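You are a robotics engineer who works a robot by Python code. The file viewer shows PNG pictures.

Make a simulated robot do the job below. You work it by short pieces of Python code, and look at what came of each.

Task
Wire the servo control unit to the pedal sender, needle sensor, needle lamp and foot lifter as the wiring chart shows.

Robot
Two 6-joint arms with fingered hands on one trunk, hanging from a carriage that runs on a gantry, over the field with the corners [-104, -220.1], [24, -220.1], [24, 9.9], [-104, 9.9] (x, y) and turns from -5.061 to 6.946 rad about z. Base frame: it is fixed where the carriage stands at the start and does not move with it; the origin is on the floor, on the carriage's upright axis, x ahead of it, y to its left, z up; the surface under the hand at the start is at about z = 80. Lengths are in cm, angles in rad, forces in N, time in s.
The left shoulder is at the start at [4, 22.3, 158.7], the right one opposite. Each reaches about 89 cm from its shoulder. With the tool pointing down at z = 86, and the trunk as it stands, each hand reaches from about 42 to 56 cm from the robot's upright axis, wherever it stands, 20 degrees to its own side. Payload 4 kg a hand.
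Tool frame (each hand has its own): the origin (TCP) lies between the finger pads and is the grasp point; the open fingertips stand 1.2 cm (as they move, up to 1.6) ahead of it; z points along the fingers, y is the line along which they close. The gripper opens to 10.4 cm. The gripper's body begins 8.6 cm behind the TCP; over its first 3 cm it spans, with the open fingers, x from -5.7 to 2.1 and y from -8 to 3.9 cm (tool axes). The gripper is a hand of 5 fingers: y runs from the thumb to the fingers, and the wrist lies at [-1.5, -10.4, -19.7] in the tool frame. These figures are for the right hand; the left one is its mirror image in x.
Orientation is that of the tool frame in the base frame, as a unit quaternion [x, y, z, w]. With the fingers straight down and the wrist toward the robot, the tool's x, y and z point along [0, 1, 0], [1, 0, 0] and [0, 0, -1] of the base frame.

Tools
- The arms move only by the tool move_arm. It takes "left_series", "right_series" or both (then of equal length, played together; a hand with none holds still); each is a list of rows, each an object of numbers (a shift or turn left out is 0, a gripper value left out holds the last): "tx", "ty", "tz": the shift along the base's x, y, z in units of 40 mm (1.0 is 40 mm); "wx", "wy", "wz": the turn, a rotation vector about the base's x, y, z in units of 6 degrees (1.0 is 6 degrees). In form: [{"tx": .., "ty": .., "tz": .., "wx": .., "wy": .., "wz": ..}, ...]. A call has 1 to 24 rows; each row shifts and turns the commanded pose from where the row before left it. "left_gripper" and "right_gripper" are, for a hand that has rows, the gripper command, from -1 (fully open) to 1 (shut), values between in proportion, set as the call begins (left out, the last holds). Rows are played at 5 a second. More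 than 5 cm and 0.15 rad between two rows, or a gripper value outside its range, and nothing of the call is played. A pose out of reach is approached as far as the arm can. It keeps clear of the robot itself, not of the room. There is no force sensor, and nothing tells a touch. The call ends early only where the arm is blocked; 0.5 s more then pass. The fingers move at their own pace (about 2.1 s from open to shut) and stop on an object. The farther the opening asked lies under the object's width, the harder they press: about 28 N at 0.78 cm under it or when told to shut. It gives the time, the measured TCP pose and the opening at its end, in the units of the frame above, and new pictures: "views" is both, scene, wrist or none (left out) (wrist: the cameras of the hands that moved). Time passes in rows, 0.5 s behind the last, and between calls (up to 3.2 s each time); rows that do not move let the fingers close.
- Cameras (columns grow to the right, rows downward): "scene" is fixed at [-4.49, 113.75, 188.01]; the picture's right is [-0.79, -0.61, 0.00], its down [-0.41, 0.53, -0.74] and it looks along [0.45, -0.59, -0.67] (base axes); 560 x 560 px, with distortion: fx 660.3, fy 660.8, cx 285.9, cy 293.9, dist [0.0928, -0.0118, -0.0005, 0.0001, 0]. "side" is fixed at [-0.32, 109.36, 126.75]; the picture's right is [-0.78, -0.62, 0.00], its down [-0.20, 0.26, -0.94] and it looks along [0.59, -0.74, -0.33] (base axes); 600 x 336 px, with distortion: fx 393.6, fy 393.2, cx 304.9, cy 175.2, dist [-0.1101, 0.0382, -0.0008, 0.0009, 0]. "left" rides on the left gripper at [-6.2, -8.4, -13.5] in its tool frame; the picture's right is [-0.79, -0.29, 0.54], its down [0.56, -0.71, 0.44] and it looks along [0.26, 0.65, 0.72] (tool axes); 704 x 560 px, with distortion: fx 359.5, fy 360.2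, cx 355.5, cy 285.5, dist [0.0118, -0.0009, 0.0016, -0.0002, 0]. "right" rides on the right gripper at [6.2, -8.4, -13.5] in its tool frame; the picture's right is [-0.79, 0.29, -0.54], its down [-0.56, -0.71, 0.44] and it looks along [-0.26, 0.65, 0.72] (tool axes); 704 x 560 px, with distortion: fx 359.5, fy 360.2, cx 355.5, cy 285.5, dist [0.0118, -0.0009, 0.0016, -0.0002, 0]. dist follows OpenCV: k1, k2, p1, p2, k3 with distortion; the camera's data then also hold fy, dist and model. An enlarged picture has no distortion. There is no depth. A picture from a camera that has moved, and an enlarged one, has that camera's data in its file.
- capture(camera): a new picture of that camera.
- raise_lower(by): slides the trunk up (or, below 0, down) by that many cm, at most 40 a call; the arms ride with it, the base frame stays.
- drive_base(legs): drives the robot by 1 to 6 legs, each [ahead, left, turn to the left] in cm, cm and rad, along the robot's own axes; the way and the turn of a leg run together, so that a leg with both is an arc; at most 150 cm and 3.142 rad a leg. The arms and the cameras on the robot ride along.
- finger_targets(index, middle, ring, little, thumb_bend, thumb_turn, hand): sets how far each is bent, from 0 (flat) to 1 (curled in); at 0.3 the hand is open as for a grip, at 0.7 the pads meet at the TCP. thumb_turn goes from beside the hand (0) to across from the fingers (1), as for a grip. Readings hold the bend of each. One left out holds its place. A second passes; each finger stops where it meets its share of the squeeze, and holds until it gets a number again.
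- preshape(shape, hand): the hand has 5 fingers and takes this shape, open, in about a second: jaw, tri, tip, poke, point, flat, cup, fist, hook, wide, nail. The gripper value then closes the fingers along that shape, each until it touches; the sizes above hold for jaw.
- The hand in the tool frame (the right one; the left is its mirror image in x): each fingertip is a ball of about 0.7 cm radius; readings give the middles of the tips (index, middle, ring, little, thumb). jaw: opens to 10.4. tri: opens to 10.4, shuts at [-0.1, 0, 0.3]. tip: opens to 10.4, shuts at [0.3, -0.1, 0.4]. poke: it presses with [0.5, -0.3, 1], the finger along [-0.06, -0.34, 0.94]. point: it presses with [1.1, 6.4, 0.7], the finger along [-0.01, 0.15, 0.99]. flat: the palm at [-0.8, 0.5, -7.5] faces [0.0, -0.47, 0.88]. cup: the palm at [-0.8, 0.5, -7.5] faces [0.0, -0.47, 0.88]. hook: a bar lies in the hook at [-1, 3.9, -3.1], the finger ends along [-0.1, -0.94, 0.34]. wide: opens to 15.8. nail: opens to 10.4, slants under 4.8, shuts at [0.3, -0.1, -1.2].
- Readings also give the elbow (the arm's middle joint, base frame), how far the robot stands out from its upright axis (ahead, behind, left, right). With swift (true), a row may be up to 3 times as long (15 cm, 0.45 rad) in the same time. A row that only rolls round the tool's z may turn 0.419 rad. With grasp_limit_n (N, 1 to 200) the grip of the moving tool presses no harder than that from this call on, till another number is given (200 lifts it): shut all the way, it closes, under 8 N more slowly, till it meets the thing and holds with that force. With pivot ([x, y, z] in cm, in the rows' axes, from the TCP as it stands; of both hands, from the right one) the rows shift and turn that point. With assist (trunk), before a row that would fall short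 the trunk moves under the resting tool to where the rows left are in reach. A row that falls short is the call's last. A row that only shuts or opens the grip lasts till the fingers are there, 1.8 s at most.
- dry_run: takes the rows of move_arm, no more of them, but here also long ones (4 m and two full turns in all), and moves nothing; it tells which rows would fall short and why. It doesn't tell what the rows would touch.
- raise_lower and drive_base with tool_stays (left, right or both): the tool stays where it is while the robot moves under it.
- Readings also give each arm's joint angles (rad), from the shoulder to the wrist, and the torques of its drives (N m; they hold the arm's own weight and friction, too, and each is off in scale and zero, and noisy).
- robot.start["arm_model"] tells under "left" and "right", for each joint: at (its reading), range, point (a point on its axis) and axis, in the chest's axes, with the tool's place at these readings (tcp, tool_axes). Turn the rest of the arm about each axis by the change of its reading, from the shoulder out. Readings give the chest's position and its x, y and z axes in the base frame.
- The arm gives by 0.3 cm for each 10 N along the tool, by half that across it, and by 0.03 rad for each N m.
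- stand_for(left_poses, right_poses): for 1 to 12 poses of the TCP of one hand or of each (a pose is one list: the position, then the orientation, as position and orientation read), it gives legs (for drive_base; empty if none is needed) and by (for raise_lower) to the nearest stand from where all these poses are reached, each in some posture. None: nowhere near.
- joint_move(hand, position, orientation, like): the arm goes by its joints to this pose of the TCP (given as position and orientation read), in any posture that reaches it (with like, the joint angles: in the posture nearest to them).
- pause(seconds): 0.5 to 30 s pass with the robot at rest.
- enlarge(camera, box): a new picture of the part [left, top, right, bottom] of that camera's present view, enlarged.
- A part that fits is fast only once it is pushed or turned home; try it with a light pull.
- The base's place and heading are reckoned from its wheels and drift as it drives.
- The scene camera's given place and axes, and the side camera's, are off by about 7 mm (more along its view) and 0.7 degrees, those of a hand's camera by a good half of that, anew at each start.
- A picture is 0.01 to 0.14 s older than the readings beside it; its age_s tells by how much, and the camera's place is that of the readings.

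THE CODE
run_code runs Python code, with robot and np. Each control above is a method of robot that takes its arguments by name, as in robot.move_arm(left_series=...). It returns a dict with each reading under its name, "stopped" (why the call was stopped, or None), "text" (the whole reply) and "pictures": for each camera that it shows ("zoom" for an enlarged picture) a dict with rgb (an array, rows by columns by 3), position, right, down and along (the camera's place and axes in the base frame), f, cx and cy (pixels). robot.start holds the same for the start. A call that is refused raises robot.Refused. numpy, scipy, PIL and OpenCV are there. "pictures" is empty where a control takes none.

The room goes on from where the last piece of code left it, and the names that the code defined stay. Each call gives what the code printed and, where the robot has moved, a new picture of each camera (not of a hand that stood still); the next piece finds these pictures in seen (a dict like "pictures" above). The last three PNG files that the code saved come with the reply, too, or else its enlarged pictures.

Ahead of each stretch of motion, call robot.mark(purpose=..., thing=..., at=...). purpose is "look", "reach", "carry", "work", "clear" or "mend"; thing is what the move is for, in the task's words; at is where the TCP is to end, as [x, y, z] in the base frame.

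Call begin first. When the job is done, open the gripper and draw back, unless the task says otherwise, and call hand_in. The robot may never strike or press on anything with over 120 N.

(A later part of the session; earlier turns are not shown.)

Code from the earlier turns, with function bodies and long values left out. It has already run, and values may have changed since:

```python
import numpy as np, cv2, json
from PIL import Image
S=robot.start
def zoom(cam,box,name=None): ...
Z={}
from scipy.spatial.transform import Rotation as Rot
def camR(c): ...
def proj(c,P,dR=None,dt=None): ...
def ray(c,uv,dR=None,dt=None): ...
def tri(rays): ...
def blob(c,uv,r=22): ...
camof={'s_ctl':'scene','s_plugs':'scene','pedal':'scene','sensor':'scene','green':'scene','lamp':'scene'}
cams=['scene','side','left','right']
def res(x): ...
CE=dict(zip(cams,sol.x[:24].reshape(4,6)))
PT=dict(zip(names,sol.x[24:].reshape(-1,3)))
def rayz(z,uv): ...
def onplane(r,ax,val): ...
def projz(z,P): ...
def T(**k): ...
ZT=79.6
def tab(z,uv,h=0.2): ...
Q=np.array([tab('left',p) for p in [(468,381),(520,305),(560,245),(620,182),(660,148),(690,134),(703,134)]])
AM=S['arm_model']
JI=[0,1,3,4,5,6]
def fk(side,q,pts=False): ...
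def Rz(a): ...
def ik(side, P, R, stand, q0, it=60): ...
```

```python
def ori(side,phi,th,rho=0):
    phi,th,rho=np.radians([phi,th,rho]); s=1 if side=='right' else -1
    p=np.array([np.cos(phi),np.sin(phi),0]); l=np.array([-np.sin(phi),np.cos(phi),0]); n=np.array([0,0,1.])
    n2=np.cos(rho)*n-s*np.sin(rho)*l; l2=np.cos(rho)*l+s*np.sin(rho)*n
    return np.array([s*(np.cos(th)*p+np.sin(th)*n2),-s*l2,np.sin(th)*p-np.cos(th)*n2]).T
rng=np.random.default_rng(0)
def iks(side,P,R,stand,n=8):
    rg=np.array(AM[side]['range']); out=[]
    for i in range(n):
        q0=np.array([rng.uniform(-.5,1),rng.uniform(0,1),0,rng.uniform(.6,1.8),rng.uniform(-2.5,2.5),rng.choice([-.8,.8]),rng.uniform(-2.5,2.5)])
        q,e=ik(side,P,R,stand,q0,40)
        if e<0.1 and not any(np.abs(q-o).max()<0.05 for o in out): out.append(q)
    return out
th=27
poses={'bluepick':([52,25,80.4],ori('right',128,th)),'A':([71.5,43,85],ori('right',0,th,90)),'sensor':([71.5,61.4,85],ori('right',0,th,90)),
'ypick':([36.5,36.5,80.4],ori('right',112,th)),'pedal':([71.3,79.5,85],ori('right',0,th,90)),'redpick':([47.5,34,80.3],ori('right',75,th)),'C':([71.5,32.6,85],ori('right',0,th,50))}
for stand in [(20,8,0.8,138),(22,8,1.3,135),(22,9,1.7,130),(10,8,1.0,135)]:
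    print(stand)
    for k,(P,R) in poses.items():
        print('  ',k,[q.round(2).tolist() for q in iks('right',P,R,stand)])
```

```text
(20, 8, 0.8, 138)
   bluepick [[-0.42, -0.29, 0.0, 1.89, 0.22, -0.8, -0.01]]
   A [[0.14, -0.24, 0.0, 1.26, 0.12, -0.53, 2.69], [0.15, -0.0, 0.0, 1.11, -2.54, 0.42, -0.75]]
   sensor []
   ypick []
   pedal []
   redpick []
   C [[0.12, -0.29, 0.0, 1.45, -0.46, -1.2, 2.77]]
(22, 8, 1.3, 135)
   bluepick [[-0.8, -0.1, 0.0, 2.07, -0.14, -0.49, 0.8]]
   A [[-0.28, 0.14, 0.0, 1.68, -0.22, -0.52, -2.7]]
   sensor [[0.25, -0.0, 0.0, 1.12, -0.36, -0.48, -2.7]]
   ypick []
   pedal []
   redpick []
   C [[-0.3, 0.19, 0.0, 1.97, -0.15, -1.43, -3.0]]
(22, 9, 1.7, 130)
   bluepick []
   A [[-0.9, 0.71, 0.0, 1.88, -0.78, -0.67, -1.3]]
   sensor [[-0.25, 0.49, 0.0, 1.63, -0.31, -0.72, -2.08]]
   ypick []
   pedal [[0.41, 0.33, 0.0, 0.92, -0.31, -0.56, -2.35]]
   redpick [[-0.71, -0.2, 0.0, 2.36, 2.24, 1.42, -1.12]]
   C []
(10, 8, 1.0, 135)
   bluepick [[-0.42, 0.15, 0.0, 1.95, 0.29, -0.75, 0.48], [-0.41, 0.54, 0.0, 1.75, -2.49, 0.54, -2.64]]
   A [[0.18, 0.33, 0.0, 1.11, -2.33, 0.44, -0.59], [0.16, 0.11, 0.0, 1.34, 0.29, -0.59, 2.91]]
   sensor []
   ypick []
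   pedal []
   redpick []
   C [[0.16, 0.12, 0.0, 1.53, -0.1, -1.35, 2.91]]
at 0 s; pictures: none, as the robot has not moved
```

```python
import time, itertools
RG={s:np.array(AM[s]['range']) for s in AM}
def margin(side,q):
    rg=RG[side]; return np.min(np.minimum(q-rg[:,0],rg[:,1]-q)[JI])
def best(side,P,R,stand,roll,seeds=None):
    out=[]
    for q4,q5 in ((0,-.7),(1.5,-.7),(1.5,.7),(-1.5,-.7),(-1.5,.7)):
        q0=np.array([0,.3,0,1.4,q4,q5,np.clip(roll-q4,-2.9,2.9)])
        q,e=ik(side,P,R,stand,q0,25)
        if e<0.1 and abs(q[4]+q[6]-roll)<2.0 and not any(np.abs(q-o).max()<0.05 for o in out): out.append(q)
    return sorted(out,key=lambda q:-margin(side,q))
t0=time.time(); R_=[]
for st in itertools.product([12,18,23],[9],[1.1,1.3,1.5,1.7,1.9],[122,130,138]):
    b=best('right',*poses['pedal'],st,3.4)
    if b: R_.append((margin('right',b[0]),st,b[0].round(2).tolist()))
for r in sorted(R_,reverse=True)[:12]: print(r)
print(time.time()-t0)
```

```text
4.1216771602630615
at 0 s; pictures: none, as the robot has not moved
```

```python
t0=time.time(); R_=[]
for th_ in (20,30,40):
  for st in itertools.product([14,23.5],[9.5],[1.2,1.5,1.8,2.1],[112,122,132,142]):
    for q in iks('right',[71.3,79.5,85],ori('right',0,th_,90),st,n=10):
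        R_.append((round(margin('right',q),2),th_,st,q.round(2).tolist(),round(q[4]+q[6],2)))
for r in sorted(R_,key=lambda r:(r[1],r[2])): print(r)
print(time.time()-t0)
```

```text
-0.23, -0.31, -0.52], np.float64(-0.75))
(np.float64(0.57), 20, (14, 9.5, 1.8, 112), [0.11, 0.94, 0.0, 1.49, 0.38, -0.86, -2.43], np.float64(-2.05))
(np.float64(0.5), 20, (14, 9.5, 1.8, 112), [0.14, 1.16, 0.0, 1.25, -2.36, 0.71, 0.45], np.float64(-1.91))
(np.float64(0.47), 20, (14, 9.5, 1.8, 122), [0.16, 0.74, 0.0, 1.24, 0.25, -0.65, -2.53], np.float64(-2.27))
(np.float64(0.43), 20, (14, 9.5, 1.8, 122), [0.18, 0.95, 0.0, 1.03, -2.43, 0.52, 0.29], np.float64(-2.14))
(np.float64(0.52), 20, (14, 9.5, 1.8, 132), [0.33, 0.73, 0.0, 0.55, -2.01, 0.22, -0.42], np.float64(-2.43))
(np.float64(0.34), 20, (14, 9.5, 1.8, 132), [0.31, 0.58, 0.0, 0.81, 0.18, -0.35, -2.66], np.float64(-2.48))
(np.float64(0.82), 20, (14, 9.5, 2.1, 132), [-0.29, 0.89, 0.0, 0.85, -0.41, -0.14, -1.4], np.float64(-1.81))
(np.float64(0.7), 20, (14, 9.5, 2.1, 132), [-0.29, 1.03, 0.0, 0.74, -1.92, 0.05, 0.21], np.float64(-1.71))
(np.float64(0.13), 20, (23.5, 9.5, 1.2, 122), [0.89, -0.16, 0.0, 0.48, -0.32, -0.47, -2.87], np.float64(-3.19))
(np.float64(0.12), 20, (23.5, 9.5, 1.5, 112), [0.6, 0.17, 0.0, 1.34, -0.07, -1.04, -2.89], np.float64(-2.95))
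(np.float64(0.17), 20, (23.5, 9.5, 1.5, 122), [0.55, 0.15, 0.0, 1.1, -0.12, -0.75, -2.83], np.float64(-2.95))
(np.float64(0.35), 20, (23.5, 9.5, 1.5, 132), [0.63, 0.13, 0.0, 0.6, -0.3, -0.34, -2.65], np.float64(-2.95))
(np.float64(0.58), 20, (23.5, 9.5, 1.8, 112), [0.18, 0.72, 0.0, 1.66, 0.16, -1.07, -2.42], np.float64(-2.27))
(np.float64(0.14), 20, (23.5, 9.5, 1.8, 112), [-1.01, 2.08, 0.0, 1.62, 0.0, -0.58, -0.62], np.float64(-0.62))
(np.float64(0.22), 20, (23.5, 9.5, 1.8, 112), [0.19, 1.03, 0.0, 1.52, -2.64, 0.95, 0.66], np.float64(-1.98))
(np.float64(0.08), 20, (23.5, 9.5, 1.8, 122), [0.16, 0.86, 0.0, 1.34, -2.78, 0.75, 0.61], np.float64(-2.17))
(np.float64(0.57), 20, (23.5, 9.5, 1.8, 122), [0.15, 0.57, 0.0, 1.42, 0.02, -0.81, -2.43], np.float64(-2.41))
(np.float64(0.0), 20, (23.5, 9.5, 1.8, 132), [0.22, 0.68, 0.0, 1.01, -2.86, 0.48, 0.5], np.float64(-2.36))
(np.float64(0.63), 20, (23.5, 9.5, 1.8, 132), [0.22, 0.45, 0.0, 1.04, -0.15, -0.5, -2.38], np.float64(-2.53))
(np.float64(0.06), 20, (23.5, 9.5, 1.8, 142), [0.73, 0.47, 0.0, 0.09, 1.88, -0.02, 1.68], np.float64(3.56))
(np.float64(0.25), 20, (23.5, 9.5, 2.1, 122), [-0.9, 1.4, 0.0, 1.52, -0.22, -0.61, -0.87], np.float64(-1.09))
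(np.float64(0.83), 20, (23.5, 9.5, 2.1, 132), [-0.32, 0.81, 0.0, 1.19, -0.29, -0.46, -1.58], np.float64(-1.87))
(np.float64(0.46), 20, (23.5, 9.5, 2.1, 142), [0.02, 0.73, 0.0, 0.49, -2.07, -0.05, -0.01], np.float64(-2.08))
(np.float64(0.24), 30, (14, 9.5, 1.2, 112), [1.08, -0.07, 0.0, 0.44, -0.34, -0.62, -2.76], np.float64(-3.1))
(np.float64(0.25), 30, (14, 9.5, 1.5, 112), [0.7, 0.28, 0.0, 1.1, -0.1, -0.95, -2.75], np.float64(-2.85))
(np.float64(0.35), 30, (14, 9.5, 1.5, 122), [0.69, 0.25, 0.0, 0.8, -0.19, -0.63, -2.65], np.float64(-2.85))
(np.float64(0.67), 30, (14, 9.5, 1.8, 112), [0.22, 0.81, 0.0, 1.45, 0.17, -1.0, -2.33], np.float64(-2.16))
(np.float64(0.23), 30, (14, 9.5, 1.8, 112), [0.24, 1.08, 0.0, 1.31, -2.64, 0.89, 0.68], np.float64(-1.95))
(np.float64(0.68), 30, (14, 9.5, 1.8, 122), [0.23, 0.66, 0.0, 1.19, 0.02, -0.75, -2.32], np.float64(-2.3))
(np.float64(0.09), 30, (14, 9.5, 1.8, 122), [0.24, 0.9, 0.0, 1.11, -2.77, 0.69, 0.64], np.float64(-2.13))
(np.float64(0.02), 30, (14, 9.5, 1.8, 132), [0.37, 0.73, 0.0, 0.7, -2.84, 0.38, 0.5], np.float64(-2.34))
(np.float64(0.69), 30, (14, 9.5, 1.8, 132), [0.37, 0.53, 0.0, 0.72, -0.22, -0.39, -2.23], np.float64(-2.45))
(np.float64(0.05), 30, (14, 9.5, 2.1, 122), [-0.78, 1.58, 0.0, 1.27, -2.81, 0.5, 1.95], np.float64(-0.86))
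(np.float64(0.05), 30, (14, 9.5, 2.1, 122), [-1.1, 1.54, 0.0, 1.3, -0.21, -0.5, -0.52], np.float64(-0.73))
(np.float64(0.89), 30, (14, 9.5, 2.1, 132), [-0.23, 0.85, 0.0, 0.93, -0.23, -0.39, -1.54], np.float64(-1.77))
(np.float64(0.0), 30, (14, 9.5, 2.1, 132), [-0.23, 1.07, 0.0, 0.92, -2.86, 0.38, 1.25], np.float64(-1.62))
(np.float64(0.17), 30, (23.5, 9.5, 1.2, 112), [0.89, -0.23, 0.0, 0.76, -0.5, -0.8, -2.69], np.float64(-3.19))
(np.float64(0.0), 30, (23.5, 9.5, 1.2, 122), [0.93, -0.02, 0.0, 0.53, 2.86, 0.55, 0.34], np.float64(3.19))
(np.float64(0.16), 30, (23.5, 9.5, 1.2, 122), [0.99, -0.18, 0.0, 0.19, -0.88, -0.39, -2.2], np.float64(-3.08))
(np.float64(0.32), 30, (23.5, 9.5, 1.5, 112), [0.64, 0.1, 0.0, 1.25, -0.3, -1.05, -2.68], np.float64(-2.98))
(np.float64(0.47), 30, (23.5, 9.5, 1.5, 122), [0.59, 0.09, 0.0, 0.99, -0.4, -0.76, -2.53], np.float64(-2.93))
(np.float64(0.37), 30, (23.5, 9.5, 1.5, 132), [0.69, 0.1, 0.0, 0.4, -0.85, -0.34, -2.01], np.float64(-2.87))
(np.float64(0.01), 30, (23.5, 9.5, 1.8, 112), [0.28, 0.92, 0.0, 1.54, -2.85, 1.13, 0.79], np.float64(-2.06))
(np.float64(0.66), 30, (23.5, 9.5, 1.8, 112), [0.27, 0.59, 0.0, 1.59, -0.04, -1.18, -2.34], np.float64(-2.39))
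(np.float64(0.73), 30, (23.5, 9.5, 1.8, 122), [0.23, 0.49, 0.0, 1.35, -0.18, -0.91, -2.27], np.float64(-2.45))
(np.float64(0.8), 30, (23.5, 9.5, 1.8, 132), [0.29, 0.4, 0.0, 0.96, -0.4, -0.59, -2.1], np.float64(-2.51))
(np.float64(0.04), 30, (23.5, 9.5, 2.1, 122), [-0.51, 1.42, 0.0, 1.5, -2.83, 0.81, 1.71], np.float64(-1.12))
(np.float64(0.63), 30, (23.5, 9.5, 2.1, 122), [-0.52, 1.11, 0.0, 1.56, -0.02, -0.86, -1.39], np.float64(-1.41))
(np.float64(0.93), 30, (23.5, 9.5, 2.1, 132), [-0.22, 0.75, 0.0, 1.19, -0.28, -0.66, -1.59], np.float64(-1.87))
(np.float64(0.46), 30, (23.5, 9.5, 2.1, 142), [0.09, 0.59, 0.0, 0.49, -1.04, -0.26, -1.03], np.float64(-2.07))
(np.float64(0.04), 40, (14, 9.5, 1.2, 112), [1.16, 0.06, 0.0, 0.4, 2.82, 0.68, 0.44], np.float64(3.26))
(np.float64(0.48), 40, (14, 9.5, 1.5, 112), [0.76, 0.22, 0.0, 0.98, -0.33, -0.96, -2.52], np.float64(-2.85))
(np.float64(0.6), 40, (14, 9.5, 1.5, 122), [0.76, 0.2, 0.0, 0.64, -0.49, -0.64, -2.31], np.float64(-2.8))
(np.float64(0.76), 40, (14, 9.5, 1.8, 112), [0.34, 0.7, 0.0, 1.37, -0.02, -1.12, -2.24], np.float64(-2.26))
(np.float64(0.01), 40, (14, 9.5, 1.8, 112), [0.34, 0.98, 0.0, 1.31, -2.85, 1.07, 0.82], np.float64(-2.04))
(np.float64(0.84), 40, (14, 9.5, 1.8, 122), [0.33, 0.59, 0.0, 1.11, -0.18, -0.85, -2.16], np.float64(-2.34))
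(np.float64(0.56), 40, (14, 9.5, 1.8, 132), [0.46, 0.48, 0.0, 0.59, -0.5, -0.47, -1.91], np.float64(-2.41))
(np.float64(0.65), 40, (14, 9.5, 2.1, 122), [-0.51, 1.15, 0.0, 1.35, 0.08, -0.79, -1.34], np.float64(-1.26))
(np.float64(0.88), 40, (14, 9.5, 2.1, 132), [-0.12, 0.8, 0.0, 0.92, -0.22, -0.58, -1.54], np.float64(-1.76))
(np.float64(0.14), 40, (23.5, 9.5, 1.2, 112), [0.97, -0.26, 0.0, 0.56, -0.76, -0.8, -2.33], np.float64(-3.09))
(np.float64(0.16), 40, (23.5, 9.5, 1.2, 112), [0.94, -0.09, 0.0, 0.84, 2.7, 0.93, 0.48], np.float64(3.18))
(np.float64(0.45), 40, (23.5, 9.5, 1.5, 112), [0.7, 0.05, 0.0, 1.12, -0.51, -1.06, -2.46], np.float64(-2.97))
(np.float64(0.02), 40, (23.5, 9.5, 1.5, 122), [0.64, 0.25, 0.0, 1.06, 2.84, 0.92, 0.65], np.float64(3.48))
(np.float64(0.45), 40, (23.5, 9.5, 1.5, 122), [0.66, 0.05, 0.0, 0.84, -0.64, -0.79, -2.24], np.float64(-2.88))
(np.float64(0.27), 40, (23.5, 9.5, 1.5, 132), [0.76, 0.2, 0.0, 0.55, 2.59, 0.57, 0.9], np.float64(3.49))
(np.float64(0.74), 40, (23.5, 9.5, 1.8, 112), [0.37, 0.49, 0.0, 1.49, -0.23, -1.27, -2.25], np.float64(-2.48))
(np.float64(0.82), 40, (23.5, 9.5, 1.8, 122), [0.32, 0.42, 0.0, 1.25, -0.35, -1.0, -2.12], np.float64(-2.48))
(np.float64(0.75), 40, (23.5, 9.5, 1.8, 132), [0.37, 0.35, 0.0, 0.84, -0.59, -0.69, -1.88], np.float64(-2.47))
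(np.float64(0.85), 40, (23.5, 9.5, 2.1, 122), [-0.3, 0.95, 0.0, 1.52, -0.04, -1.07, -1.52], np.float64(-1.56))
(np.float64(0.01), 40, (23.5, 9.5, 2.1, 122), [-0.3, 1.26, 0.0, 1.47, -2.85, 1.02, 1.58], np.float64(-1.27))
(np.float64(1.05), 40, (23.5, 9.5, 2.1, 132), [-0.1, 0.69, 0.0, 1.14, -0.31, -0.82, -1.57], np.float64(-1.87))
(np.float64(0.02), 40, (23.5, 9.5, 2.1, 142), [0.16, 0.71, 0.0, 0.71, 2.84, 0.55, 1.46], np.float64(4.31))
(np.float64(0.39), 40, (23.5, 9.5, 2.1, 142), [0.2, 0.54, 0.0, 0.42, -0.89, -0.41, -1.14], np.float64(-2.03))
23.03032398223877
at 0 s; pictures: none, as the robot has not moved
```

```python
robot.mark(purpose='reach',thing='blue lead plug',at=[52.2,25.0,80.5])
r=robot.preshape(shape='tip',hand='right'); print(r['text'])
zz=zoom('scene',[300,130,440,270]); zz2=zoom('side',[320,60,440,160])
```

```text
t: 0.9
left_position: [29.58, 33.79, 110.51]
left_orientation: [0.707, 0.707, -0.001, 0.0]
left_opening: 10.36
left_shape: jaw
left_bend: [0.3, 0.3, 0.3, 0.3, 0.3, 0.98]
left_fingertips: [[-1.12, 5.76, 0.29], [1.02, 5.94, 0.35], [3.11, 5.9, -0.02], [5.49, 5.49, -1.82], [0.01, -5.9, 0.16]]
left_joint angles: [-0.649, 0.431, 0.0, 2.26, 0.141, -0.946, 0.333]
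left_joint torques: [-0.41, 5.3, -0.01, 7.38, -0.96, 0.61, -0.15]
left_elbow: [-12.59, 36.48, 132.08]
right_position: [58.66, 6.68, 98.06]
right_orientation: [0.707, 0.707, 0.0, 0.0]
right_opening: 9.89
right_shape: tip
right_bend: [0.32, 0.9, 0.92, 0.92, 0.3, 0.98]
right_fingertips: [[1.13, 5.75, 0.28], [-1.01, -0.45, -4.13], [-2.57, -0.71, -5.11], [-4.2, -1.1, -5.54], [0.04, -5.91, 0.18]]
right_joint angles: [0.841, -0.368, 0.0, 0.119, 2.276, 0.482, -2.262]
right_joint torques: [14.58, -6.7, -1.55, 6.62, 0.34, -0.43, -0.06]
right_elbow: [29.91, -9.93, 139.7]
trunk travel left (down, up): [-76.0, 4.0]
robot x, y, heading: [0.09, 0.32, -0.004]
stands out: [65.1, 19.6, 43.7, 29.5]
chest position: [-0.05, 0.08, 158.68]
chest axes: [[1.0, 0.0, 0.0], [0.0, 1.0, 0.0], [0.0, 0.0, 1.0]]
at 1 s; pictures: scene, right, side, 027_zoom.png, 028_zoom.png
```

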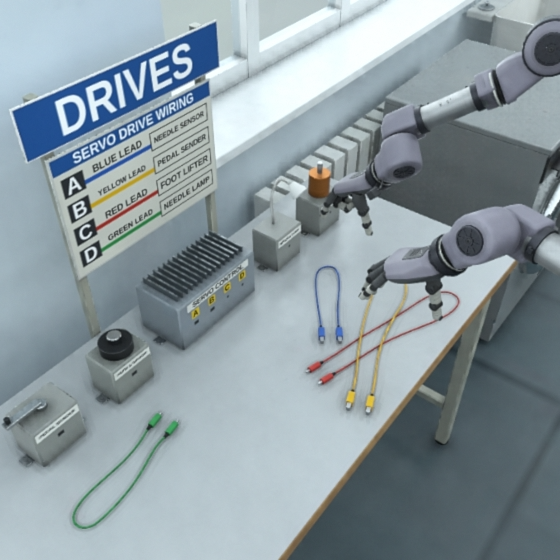

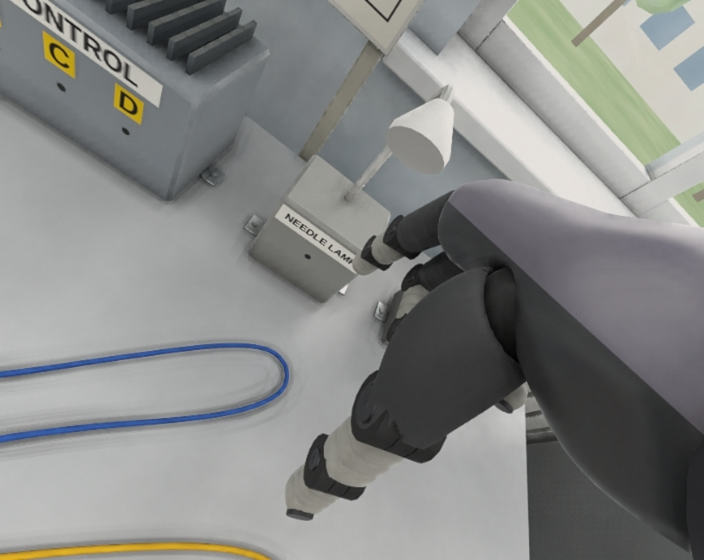

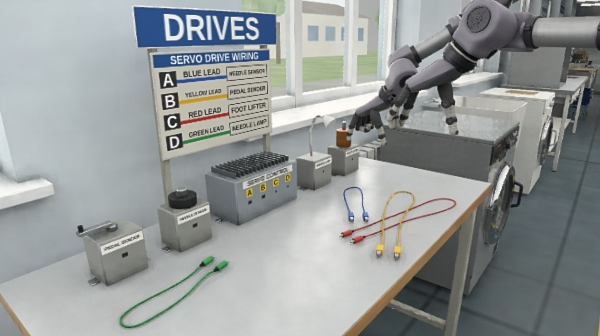

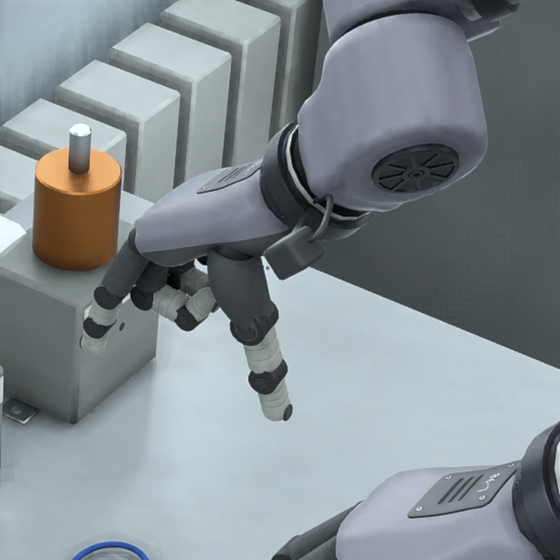

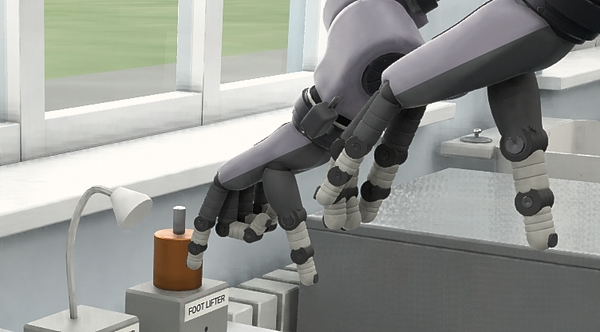

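```python
Z['h1']=zoom('scene',[316,185,380,240]);camof['h1']='scene'
Z['h2']=zoom('side',[350,105,395,142]);camof['h2']='side'
def pose(r,side): return np.array(r[side+'_position']),Rot.from_quat(r[side+'_orientation']).as_matrix()
P,R=pose(r,'right')
for z in ('h1','h2'):
    im=Z[z]['rgb'].copy()
    for t in r['right_fingertips']:
        u=projz(z,P+R@np.array(t)); cv2.circle(im,tuple(int(round(a)) for a in u),3,(255,0,0),-1)
    Image.fromarray(im).save(z+'.png')
```

```text
at 1 s; pictures: h1.png, h2.png
```

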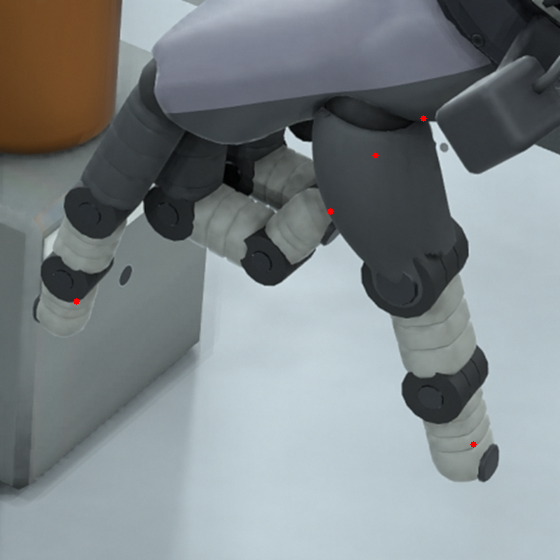

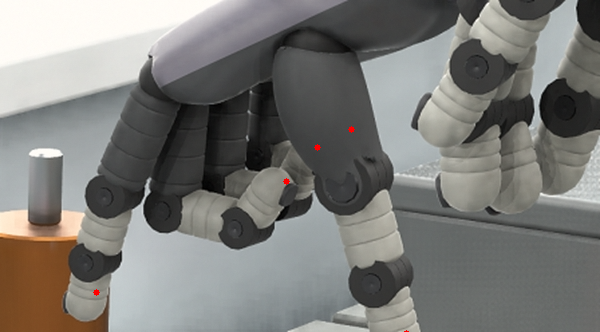

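```python
Z['h3']=zoom('scene',[350,255,450,330]);camof['h3']='scene'
Z['h4']=zoom('side',[365,95,470,150]);camof['h4']='side'
Z['h5']=zoom('right',[270,215,430,345]);camof['h5']='right'
Z['h6']=zoom('right',[255,440,385,545]);camof['h6']='right'
Z['h7']=zoom('left',[260,220,380,320]);camof['h7']='left'
Z['h8']=zoom('left',[340,440,470,545]);camof['h8']='left'
r_tip=r
def tips(r,side):
    P,R=pose(r,side); return P+np.array(r[side+'_fingertips'])@R.T
def drawballs(z,pts,rad=0.7,im=None):
    im=Z[z]['rgb'].copy() if im is None else im
    for t in pts:
        u=projz(z,t); d=(t-Z[z]['position'])@Z[z]['along']
        if np.abs(u).max()<5000: cv2.circle(im,tuple(int(round(a)) for a in u),int(rad*Z[z]['f']/d),(255,0,0),1)
    return im
def mosaic(ims,cols=2):
    h=max(i.shape[0] for i in ims); w=max(i.shape[1] for i in ims); rows=-(-len(ims)//cols)
    M=np.zeros((h*rows,w*cols,3),np.uint8)
    for k,i in enumerate(ims): M[k//cols*h:k//cols*h+i.shape[0],k%cols*w:k%cols*w+i.shape[1]]=i
    return M
Image.fromarray(mosaic([drawballs('h3',tips(r,'left')),drawballs('h4',np.r_[tips(r,'left'),tips(r,'right')])])).save('a.png')
Image.fromarray(mosaic([drawballs(z,tips(r,'right')[[0,4]]) for z in('h5','h6')])).save('b.png')
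Image.fromarray(mosaic([drawballs(z,tips(r,'left')[[0,1,4]]) for z in('h7','h8')])).save('c.png')
for z,s,ii in (('h1','right',[0,4]),('h2','right',[0]),('h3','left',[0,4]),('h4','left',[0,4]),('h4','right',[0,4]),('h5','right',[0]),('h6','right',[4]),('h7','left',[0,1]),('h8','left',[4])):
    print(z,s,projz(z,tips(r,s)[ii]).round(0).tolist(),Z[z]['rgb'].shape)
```

```text
h1 right [[76.0, 301.0], [473.0, 444.0]] (560, 560, 3)
h2 right [[96.0, 292.0]] (332, 600, 3)
h3 left [[176.0, 222.0], [491.0, 398.0]] (560, 560, 3)
h4 left [[212.0, 166.0], [507.0, 207.0]] (332, 600, 3)
h4 right [[-85.0, 254.0], [110.0, 279.0]] (332, 600, 3)
h5 right [[417.0, 213.0]] (563, 704, 3)
h6 right [[262.0, 306.0]] (563, 704, 3)
h7 left [[505.0, 265.0], [342.0, 373.0]] (563, 704, 3)
h8 left [[370.0, 340.0]] (563, 704, 3)
at 1 s; pictures: a.png, b.png, c.png
```

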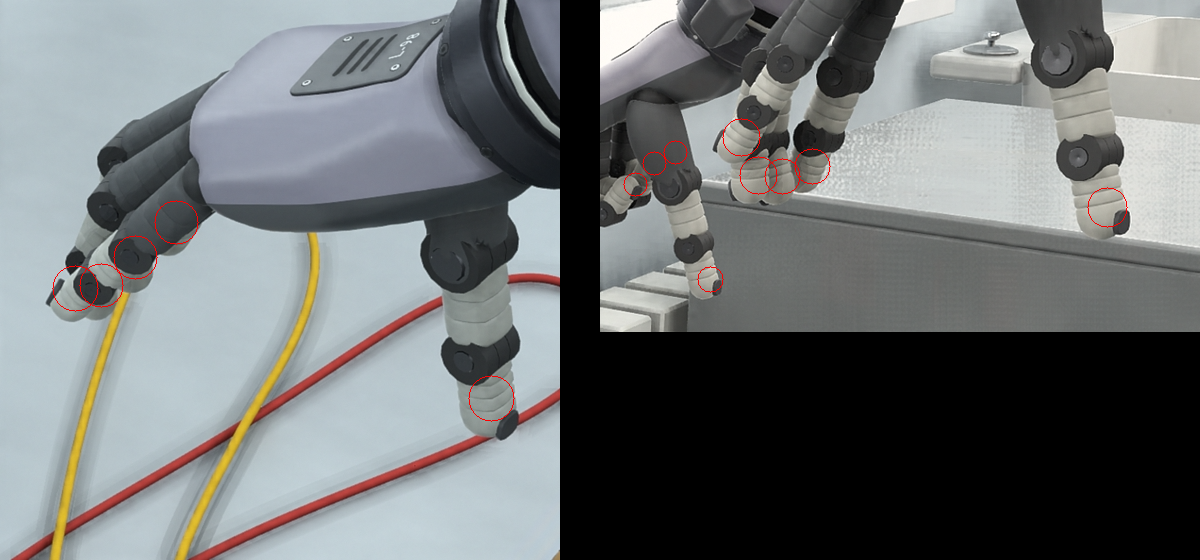

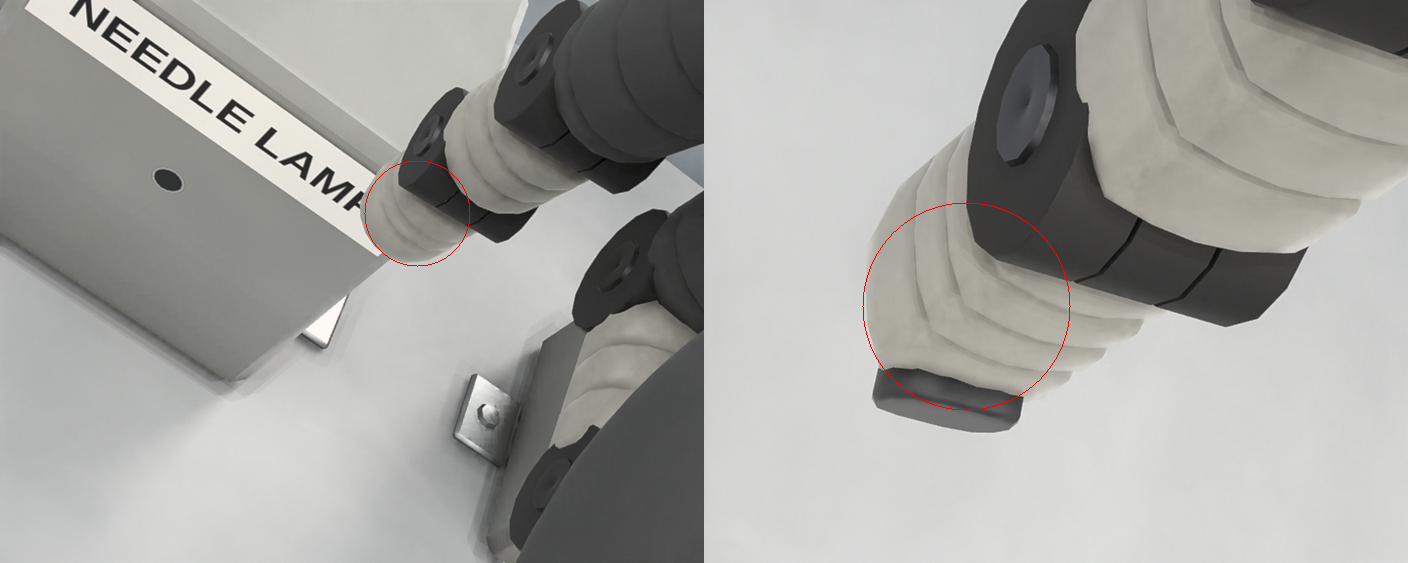

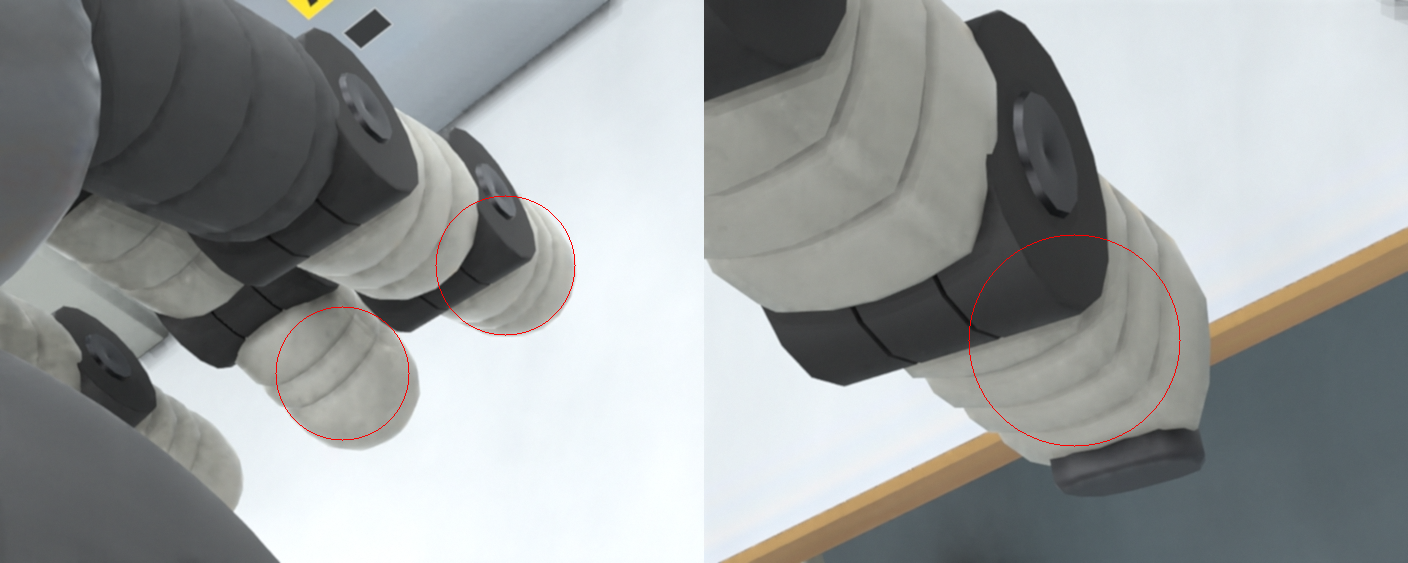

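```python
P,R=pose(r_tip,'right')
def toTool(X): return R.T@(X-P)
for nm,a,b in (('idx PIP',(86,214),(103,195)),('idx DIP',(61,280),(86,262)),('mid PIP',(162,217),(159,212)),('mid DIP',(259,263),(235,232)),('idx tip',(63,311),(86,300))):
    print(nm,toTool(T(h1=a,h2=b)))
# hubs seen by the right hand camera, cut with the plane of the finger side
for nm,uv,xs in (('idx PIP',(535,60),1.9),('idx DIP',(430,133),1.8),('mid PIP',(620,268),-0.2),('mid DIP',(545,487),-0.3)):
    p,d=rayz('h5',uv); print(nm,onplane((R.T@(p-P),R.T@d),0,xs))
```

```text
idx PIP [ 2.24  4.88 -3.5 ]
idx DIP [ 2.07  5.63 -0.99]
mid PIP [ 0.13  3.9  -2.67]
mid DIP [-0.19  1.02 -2.3 ]
idx tip [1.36 6.   0.57]
idx PIP [ 1.9   4.86 -3.5 ]
idx DIP [ 1.8   5.79 -0.93]
mid PIP [-0.2   3.77 -2.81]
mid DIP [-0.3   0.97 -2.33]
at 1 s; pictures: none, as the robot has not moved
```

```python
def pinchF(side,idx=(0.67,1.38,0.42),thb=(0.0,-1.42,0.32)):
    a=np.array(idx,float);b=np.array(thb,float)
    if side=='left' and a[0]>b[0]: a[0]*=-1;b[0]*=-1
    y=(a-b)/np.linalg.norm(a-b); z=np.array([0,0,1.])-y*y[2]; z/=np.linalg.norm(z)
    return (a+b)/2,np.array([np.cross(y,z),y,z]).T
PF={s:pinchF(s) for s in ('left','right')}
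def tool(side,X,phi,th,rho=0):
    o,F=PF[side]; R=ori(side,phi,th,rho)@F.T; return np.array(X,float)-R@o,R
th=30
poses={'bp':tool('right',[52,25,80.5],128,th),'A':tool('right',[71.5,43,85],0,th,90),'sen':tool('right',[71.5,61.4,85],0,th,90),'sen0':tool('right',[66,61.4,86],0,th,90),
'yp':tool('right',[36.5,36.5,80.5],112,th),'B':tool('right',[71.5,37.8,85],0,th,90),'ped':tool('right',[71.3,79.5,85],0,th,90),'rp':tool('right',[47.5,34,80.3],75,th)}
def fam(side,P,R,stand):
    out=[]
    for q4,q5 in ((0,-.7),(2.4,.7),(-2.4,.7),(1.4,-.7),(-1.4,-.7),(0,.5)):
        for q6 in (-2,0.3,2.2):
            q,e=ik(side,P,R,stand,np.array([0,.3,0,1.4,q4,q5,q6]),14)
            if e<0.3:
                q,e=ik(side,P,R,stand,q,10)
                if e<0.1 and not any(np.abs(q-o).max()<0.1 for o in out): out.append(q)
                break
    return out
t0=time.time()
for st in [(8,9,1.0,128),(12,9,1.2,128),(12,9,1.2,120),(16,9,1.2,136),(12,9.5,1.5,122),(6,9.5,1.3,120),(14,9.5,1.8,116),(23.5,9.5,1.5,130)]:
    print(st)
    for k,(P,R) in poses.items(): print('  ',k,[np.delete(q,2).round(2).tolist() for q in fam('right',P,R,st)])
print(time.time()-t0)
```

```text
(8, 9, 1.0, 128)
   bp [[-0.46, 0.26, 2.17, 0.17, -0.96, 0.91], [-0.45, 0.81, 2.03, -2.68, 0.76, -1.94]]
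   A [[0.17, 0.46, 1.32, -2.26, 0.68, -0.25]]
   sen [[0.71, 0.15, 0.57, -2.4, 0.49, -0.49]]
   sen0 [[0.56, 0.1, 0.92, -2.67, 0.63, -0.2]]
   yp [[-0.46, -0.31, 2.17, 2.84, 0.96, -2.28]]
   B [[0.03, 0.57, 1.42, -2.15, 0.63, -0.24]]
   ped []
   rp [[-0.26, -0.25, 2.12, 2.42, 1.28, -1.59]]
(12, 9, 1.2, 128)
   bp [[-0.76, 0.33, 2.25, -0.08, -0.78, 1.3]]
   A [[-0.16, 0.42, 1.81, 0.33, -0.73, -2.73], [-0.14, 0.74, 1.59, -2.39, 0.53, 0.27]]
   sen [[0.4, 0.12, 1.24, 0.18, -0.73, -2.94], [0.41, 0.35, 1.07, -2.56, 0.62, -0.03]]
   sen0 [[0.32, 0.01, 1.38, 0.04, -0.79, -2.88], [0.33, 0.28, 1.29, -2.75, 0.72, 0.14]]
   yp [[-0.6, -0.32, 2.28, 2.71, 0.94, -2.07]]
   B [[-0.34, 0.55, 1.9, 0.32, -0.62, -2.59], [-0.32, 0.89, 1.68, -2.4, 0.41, 0.45]]
   ped []
   rp [[-0.4, -0.19, 2.25, 2.38, 1.38, -1.41]]
(12, 9, 1.2, 120)
   bp [[-0.85, 0.57, 2.48, -0.09, -0.95, 1.55]]
   A [[-0.16, 0.55, 2.02, 0.35, -0.9, -2.58], [-0.15, 0.95, 1.8, -2.42, 0.67, 0.56]]
   sen [[0.41, 0.14, 1.46, 0.17, -0.97, -2.89], [0.42, 0.41, 1.31, -2.63, 0.85, 0.13]]
   sen0 [[0.36, 0.01, 1.59, 0.03, -1.04, -2.87], [0.36, 0.33, 1.5, -2.77, 0.96, 0.24]]
   yp []
   B [[-0.4, 0.78, 2.1, 0.3, -0.73, -2.32], [-0.38, 1.23, 1.92, -2.55, 0.5, 0.98]]
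   ped []
   rp [[-0.36, -0.29, 2.47, 2.33, 1.51, -1.63]]
(16, 9, 1.2, 136)
   bp [[-0.7, 0.06, 2.01, -0.13, -0.58, 1.1]]
   A [[-0.16, 0.24, 1.63, 0.26, -0.55, -2.87], [-0.15, 0.52, 1.42, -2.39, 0.39, 0.03]]
   sen [[0.39, 0.03, 1.0, 0.11, -0.48, -2.94], [0.4, 0.24, 0.83, -2.48, 0.38, -0.22]]
   sen0 [[0.3, -0.07, 1.15, -0.07, -0.54, -2.84], [0.3, 0.18, 1.08, -2.79, 0.49, 0.07]]
   yp [[-0.61, -0.38, 2.01, 2.57, 0.68, -1.93]]
   B [[-0.31, 0.32, 1.72, 0.27, -0.49, -2.8], [-0.3, 0.61, 1.5, -2.34, 0.31, 0.09]]
   ped []
   rp [[-0.43, -0.3, 2.0, 2.24, 1.14, -1.24]]
(12, 9.5, 1.5, 122)
   bp []
   A []
   sen [[-0.01, 0.61, 1.69, 0.24, -0.81, -2.36], [0.0, 0.92, 1.5, -2.51, 0.65, 0.67]]
   sen0 [[-0.01, 0.49, 1.81, 0.11, -0.93, -2.36], [-0.01, 0.86, 1.69, -2.68, 0.8, 0.81]]
   yp []
   B []
   ped [[0.69, 0.32, 0.85, 0.15, -0.66, -2.73], [0.71, 0.51, 0.68, -2.58, 0.56, 0.08]]
   rp [[-0.5, -0.36, 2.25, -0.98, -1.39, 1.97]]
(6, 9.5, 1.3, 120)
   bp []
   A [[-0.42, 0.99, 1.91, 0.34, -0.55, -2.12], [-0.39, 1.31, 1.67, -2.32, 0.34, 0.83]]
   sen [[0.36, 0.41, 1.44, 0.37, -0.9, -2.82], [0.38, 0.63, 1.2, -2.39, 0.75, 0.09]]
   sen0 [[0.3, 0.31, 1.59, 0.23, -0.99, -2.75], [0.32, 0.6, 1.42, -2.56, 0.85, 0.28]]
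   yp []
   B []
   ped []
   rp [[-0.29, -0.27, 2.21, -0.87, -1.45, 1.75], [-0.29, 0.39, 2.44, 2.8, 1.9, -1.15]]
(14, 9.5, 1.8, 116)
   bp []
   A []
   sen []
   sen0 []
   yp []
   B []
   ped [[0.15, 0.83, 1.43, 0.32, -0.84, -2.19], [0.18, 1.06, 1.21, -2.43, 0.7, 0.71]]
   rp []
(23.5, 9.5, 1.5, 130)
   bp [[-1.07, -0.15, 2.21, -0.56, -0.48, 1.51], [-1.08, 0.54, 2.41, 2.69, 0.87, -1.13]]
   A [[-0.63, 0.44, 1.97, -0.33, -0.56, -1.94]]
   sen [[-0.03, 0.22, 1.62, -0.12, -0.73, -2.41]]
   sen0 [[-0.03, 0.07, 1.69, -0.24, -0.79, -2.44]]
   yp []
   B [[-0.82, 0.53, 1.98, -0.59, -0.47, -1.58], [-0.83, 1.05, 2.17, 2.79, 0.75, 1.82]]
   ped [[0.6, 0.11, 0.77, -0.24, -0.49, -2.43]]
   rp []
9.85784912109375
at 1 s; pictures: none, as the robot has not moved
```

```python
def f3(P,R,st,side='right'):
    for q6 in (-1,1):
        q,e=ik(side,P,R,st,np.array([0,.4,0,1.5,-2.4 if side=='right' else 2.4,.7,q6]),22)
        if e<0.1 and q[5]>0 and (q[4]<-1 if side=='right' else q[4]>1): return q
    return None
def score(q,side='right'):
    return -1 if q is None else min(margin(side,q),abs(q[5])-0.15,q[3]-0.35)
poses['bp2']=tool('right',[49,22.6,80.5],128,th); poses['bpu']=tool('right',[52,25,88],128,th)
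t0=time.time(); tabl={}
for st in itertools.product([-2,4,10,16],[9.5],[0.7,0.9,1.05,1.2],[120,126,132]):
    tabl[st]={k:round(score(f3(*poses[k],st)),2) for k in ('bp','bpu','bp2','A','sen','sen0','yp','B')}
for st,v in tabl.items():
    if min(v['bp'],v['A'])>0.05 or v['yp']>0: print(st,{k:float(x) for k,x in v.items()})
print(time.time()-t0)
```

```text
(-2, 9.5, 0.7, 120) {'bp': 0.4, 'bpu': 0.51, 'bp2': 0.48, 'A': 0.46, 'sen': -1.0, 'sen0': -1.0, 'yp': -1.0, 'B': 0.63}
(-2, 9.5, 0.7, 126) {'bp': 0.28, 'bpu': 0.43, 'bp2': 0.34, 'A': 0.2, 'sen': -1.0, 'sen0': -1.0, 'yp': -1.0, 'B': 0.42}
(-2, 9.5, 0.9, 120) {'bp': 0.59, 'bpu': 0.51, 'bp2': 0.52, 'A': 0.69, 'sen': -1.0, 'sen0': 0.2, 'yp': -1.0, 'B': 0.71}
(-2, 9.5, 0.9, 126) {'bp': 0.55, 'bpu': 0.6, 'bp2': 0.5, 'A': 0.52, 'sen': -1.0, 'sen0': -1.0, 'yp': -1.0, 'B': 0.6}
(-2, 9.5, 0.9, 132) {'bp': 0.4, 'bpu': 0.56, 'bp2': 0.48, 'A': 0.22, 'sen': -1.0, 'sen0': -1.0, 'yp': -1.0, 'B': 0.41}
(-2, 9.5, 1.05, 120) {'bp': 0.26, 'bpu': -1.0, 'bp2': -1.0, 'A': 0.62, 'sen': 0.03, 'sen0': 0.38, 'yp': -1.0, 'B': 0.55}
(-2, 9.5, 1.05, 126) {'bp': 0.37, 'bpu': -1.0, 'bp2': 0.19, 'A': 0.52, 'sen': -1.0, 'sen0': 0.23, 'yp': -1.0, 'B': 0.48}
(-2, 9.5, 1.05, 132) {'bp': 0.33, 'bpu': 0.37, 'bp2': 0.3, 'A': 0.42, 'sen': -1.0, 'sen0': -1.0, 'yp': -1.0, 'B': 0.42}
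(-2, 9.5, 1.2, 132) {'bp': 0.07, 'bpu': -1.0, 'bp2': -1.0, 'A': 0.32, 'sen': -1.0, 'sen0': 0.15, 'yp': -1.0, 'B': 0.28}
(4, 9.5, 0.7, 120) {'bp': 0.37, 'bpu': 0.42, 'bp2': 0.37, 'A': 0.44, 'sen': -1.0, 'sen0': 0.13, 'yp': -1.0, 'B': 0.53}
(4, 9.5, 0.7, 126) {'bp': 0.34, 'bpu': 0.37, 'bp2': 0.35, 'A': 0.53, 'sen': -1.0, 'sen0': -1.0, 'yp': -1.0, 'B': 0.6}
(4, 9.5, 0.7, 132) {'bp': 0.23, 'bpu': 0.35, 'bp2': 0.27, 'A': 0.31, 'sen': -1.0, 'sen0': -1.0, 'yp': -1.0, 'B': 0.51}
(4, 9.5, 0.9, 120) {'bp': 0.42, 'bpu': 0.31, 'bp2': 0.33, 'A': 0.57, 'sen': 0.19, 'sen0': 0.17, 'yp': -1.0, 'B': 0.69}
(4, 9.5, 0.9, 126) {'bp': 0.38, 'bpu': 0.41, 'bp2': 0.31, 'A': 0.61, 'sen': -1.0, 'sen0': 0.29, 'yp': -1.0, 'B': 0.6}
(4, 9.5, 0.9, 132) {'bp': 0.38, 'bpu': 0.39, 'bp2': 0.33, 'A': 0.47, 'sen': -1.0, 'sen0': -1.0, 'yp': -1.0, 'B': 0.48}
(4, 9.5, 1.05, 120) {'bp': 0.13, 'bpu': -1.0, 'bp2': -1.0, 'A': 0.63, 'sen': 0.38, 'sen0': 0.22, 'yp': -1.0, 'B': 0.53}
(4, 9.5, 1.05, 126) {'bp': 0.21, 'bpu': 0.08, 'bp2': 0.02, 'A': 0.51, 'sen': 0.21, 'sen0': 0.3, 'yp': -1.0, 'B': 0.45}
(4, 9.5, 1.05, 132) {'bp': 0.27, 'bpu': 0.2, 'bp2': 0.12, 'A': 0.4, 'sen': -1.0, 'sen0': 0.26, 'yp': -1.0, 'B': 0.37}
(10, 9.5, 0.7, 120) {'bp': 0.25, 'bpu': 0.24, 'bp2': 0.25, 'A': 0.32, 'sen': 0.11, 'sen0': -1.0, 'yp': -1.0, 'B': 0.43}
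(10, 9.5, 0.7, 126) {'bp': 0.23, 'bpu': 0.26, 'bp2': 0.22, 'A': 0.39, 'sen': -1.0, 'sen0': 0.1, 'yp': -1.0, 'B': 0.48}
(10, 9.5, 0.7, 132) {'bp': 0.25, 'bpu': 0.23, 'bp2': 0.24, 'A': 0.47, 'sen': -1.0, 'sen0': -1.0, 'yp': -1.0, 'B': 0.55}
(10, 9.5, 0.9, 120) {'bp': 0.26, 'bpu': 0.13, 'bp2': 0.17, 'A': 0.44, 'sen': 0.17, 'sen0': 0.02, 'yp': -1.0, 'B': 0.55}
(10, 9.5, 0.9, 126) {'bp': 0.21, 'bpu': 0.24, 'bp2': 0.14, 'A': 0.48, 'sen': 0.3, 'sen0': 0.09, 'yp': -1.0, 'B': 0.59}
(10, 9.5, 0.9, 132) {'bp': 0.21, 'bpu': 0.22, 'bp2': 0.16, 'A': 0.49, 'sen': -1.0, 'sen0': 0.26, 'yp': -1.0, 'B': 0.48}
(10, 9.5, 1.05, 120) {'bp': 0.07, 'bpu': -1.0, 'bp2': -1.0, 'A': 0.51, 'sen': 0.22, 'sen0': 0.08, 'yp': -1.0, 'B': 0.55}
(10, 9.5, 1.05, 132) {'bp': 0.07, 'bpu': 0.05, 'bp2': -1.0, 'A': 0.4, 'sen': 0.22, 'sen0': 0.22, 'yp': -1.0, 'B': 0.35}
(16, 9.5, 0.7, 120) {'bp': 0.12, 'bpu': 0.08, 'bp2': 0.11, 'A': 0.21, 'sen': -1.0, 'sen0': -1.0, 'yp': -1.0, 'B': 0.32}
(16, 9.5, 0.7, 126) {'bp': 0.11, 'bpu': 0.13, 'bp2': 0.11, 'A': 0.27, 'sen': 0.12, 'sen0': -1.0, 'yp': -1.0, 'B': 0.37}
(16, 9.5, 0.7, 132) {'bp': 0.14, 'bpu': 0.11, 'bp2': 0.14, 'A': 0.37, 'sen': -1.0, 'sen0': 0.1, 'yp': -1.0, 'B': 0.46}
(16, 9.5, 0.9, 120) {'bp': 0.11, 'bpu': -1.0, 'bp2': 0.04, 'A': 0.3, 'sen': 0.02, 'sen0': -1.0, 'yp': -1.0, 'B': 0.4}
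(16, 9.5, 0.9, 126) {'bp': 0.07, 'bpu': 0.09, 'bp2': 0.01, 'A': 0.33, 'sen': 0.09, 'sen0': -1.0, 'yp': -1.0, 'B': 0.43}
(16, 9.5, 0.9, 132) {'bp': 0.07, 'bpu': 0.07, 'bp2': 0.02, 'A': 0.42, 'sen': 0.26, 'sen0': 0.02, 'yp': -1.0, 'B': 0.5}
7.135127305984497
at 1 s; pictures: none, as the robot has not moved
```

```python
S1=(5,9,0.93,123)
for k in ('bp','bpu','bp2','A','sen','sen0','B'): q=f3(*poses[k],S1); print(k,None if q is None else q.round(2),score(q))
def world(side,q,st):
    p,R,o,a=fk(side,q,True); Rb=Rz(st[2]); t=np.array([st[0],st[1],st[3]]); return Rb@p+t,Rb@R,o@Rb.T+t
qa=np.array(r['right_joint angles']); qb=f3(*poses['bpu'],S1)
for s in np.linspace(0,1,11):
    p,R,o=world('right',qa+(qb-qa)*s,(5,9,0.93,158.7)); print(round(s,1),p,'wrist',o[5],'elbow',o[3])
b1c=(np.array([53.39,24.54,0])+[52.37,23.7,0]+[50.67,25.84,0]+[51.76,26.63,0])/4; print(b1c,np.degrees(np.arctan2(26.63+25.84-24.54-23.7,51.76+50.67-53.39-52.37)))
```

```text
bp [-0.31  0.87  0.    2.04 -2.51  0.86 -2.03] 0.34948452000137964
bpu [-0.26  1.12  0.    2.2  -2.42  0.95 -1.79] 0.31429707717960476
bp2 [-0.44  0.95  0.    2.16 -2.6   0.83 -1.87] 0.2595827603688008
A [ 0.31  0.44  0.    1.31 -2.28  0.82 -0.27] 0.5806299423074806
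sen [ 0.85  0.12  0.    0.48 -2.43  0.56 -0.51] 0.13017918297379377
sen0 [ 0.68  0.07  0.    0.88 -2.68  0.72 -0.23] 0.18702992538296836
B [ 0.18  0.56  0.    1.41 -2.17  0.79 -0.25] 0.6378052318132501
0.0 [34.62 59.98 98.12] wrist [ 29.56  50.7  117.84] elbow [ 30.85  27.08 139.55]
0.1 [53.76 53.3  97.34] wrist [ 40.26  45.56 113.42] elbow [ 34.02  23.12 135.7 ]
0.2 [ 70.51  44.71 103.03] wrist [ 50.87  38.44 111.71] elbow [ 36.74  18.28 132.53]
0.3 [ 81.43  36.95 114.39] wrist [ 60.03  30.46 113.55] elbow [ 39.04  12.79 130.24]
0.4 [ 84.46  32.58 127.98] wrist [ 66.42  23.14 118.7 ] elbow [ 40.98   6.91 129.  ]
0.5 [ 79.98  32.27 139.03] wrist [ 69.2   17.79 125.8 ] elbow [ 42.63   0.94 128.91]
0.6 [ 70.68  34.28 143.72] wrist [ 68.32  14.84 132.89] elbow [ 44.09  -4.82 129.97]
0.7 [ 60.6   35.55 141.27] wrist [ 64.55  13.74 138.22] elbow [ 45.44 -10.09 132.12]
0.8 [ 53.41  33.86 134.29] wrist [ 59.18  13.3  140.98] elbow [ 46.76 -14.58 135.24]
0.9 [ 50.92  29.38 127.21] wrist [ 53.62  12.43 141.56] elbow [ 48.13 -18.08 139.13]
1.0 [ 52.23  24.59 123.85] wrist [ 48.85  10.74 141.1 ] elbow [ 49.58 -20.42 143.53]
[52.05 25.18  0.  ] 128.21102542556113
at 1 s; pictures: none, as the robot has not moved
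```

```python
def leg(cur,goal):
    d=Rz(-cur[2])[:2,:2]@(np.array(goal[:2])-np.array(cur[:2])); t=goal[2]-cur[2]
    k=1 if abs(t)<1e-6 else (t/2)/np.sin(t/2); v=k*Rz(-t/2)[:2,:2]@d
    return [float(v[0]),float(v[1]),float(t)]
def stand(r): 
    a=r['robot x, y, heading']; c=r['chest position']; ax=np.array(r['chest axes']); return (c[0],c[1],a[2],c[2])
def brief(r,side='right'):
    print('t',r['t'],'stop',r['stopped'],'pos',r[side+'_position'],'quat',r[side+'_orientation'],'open',r[side+'_opening'],'q',r[side+'_joint angles'],'base',r['robot x, y, heading'],'chest',r['chest position'])
robot.mark(purpose='reach',thing='blue lead plug',at=[52.2,25.0,80.8])
r=robot.drive_base(legs=[leg(r['robot x, y, heading'],S1)]); brief(r); print(r['text'][:300])
```

```text
t 3.9 stop None pos [33.27, 60.14, 98.13] quat [0.307, 0.952, 0.0, 0.0] open 10.41 q [0.84, -0.368, 0.0, 0.119, 2.278, 0.482, -2.262] base [4.67, 8.77, 0.948] chest [4.67, 8.68, 158.8]
t: 3.9
left_position: [-5.61, 52.48, 110.25]
left_orientation: [0.306, 0.952, 0.0, 0.0]
left_opening: 10.36
left_shape: jaw
left_bend: [0.3, 0.3, 0.3, 0.3, 0.3, 0.98]
left_fingertips: [[-1.12, 5.76, 0.29], [1.02, 5.94, 0.35], [3.11, 5.9, -0.02], [5.49, 5.49, -1.82], [0.01, -5.9, 0.16]]
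left_joint an
at 4 s; pictures: scene, right, left, side
```

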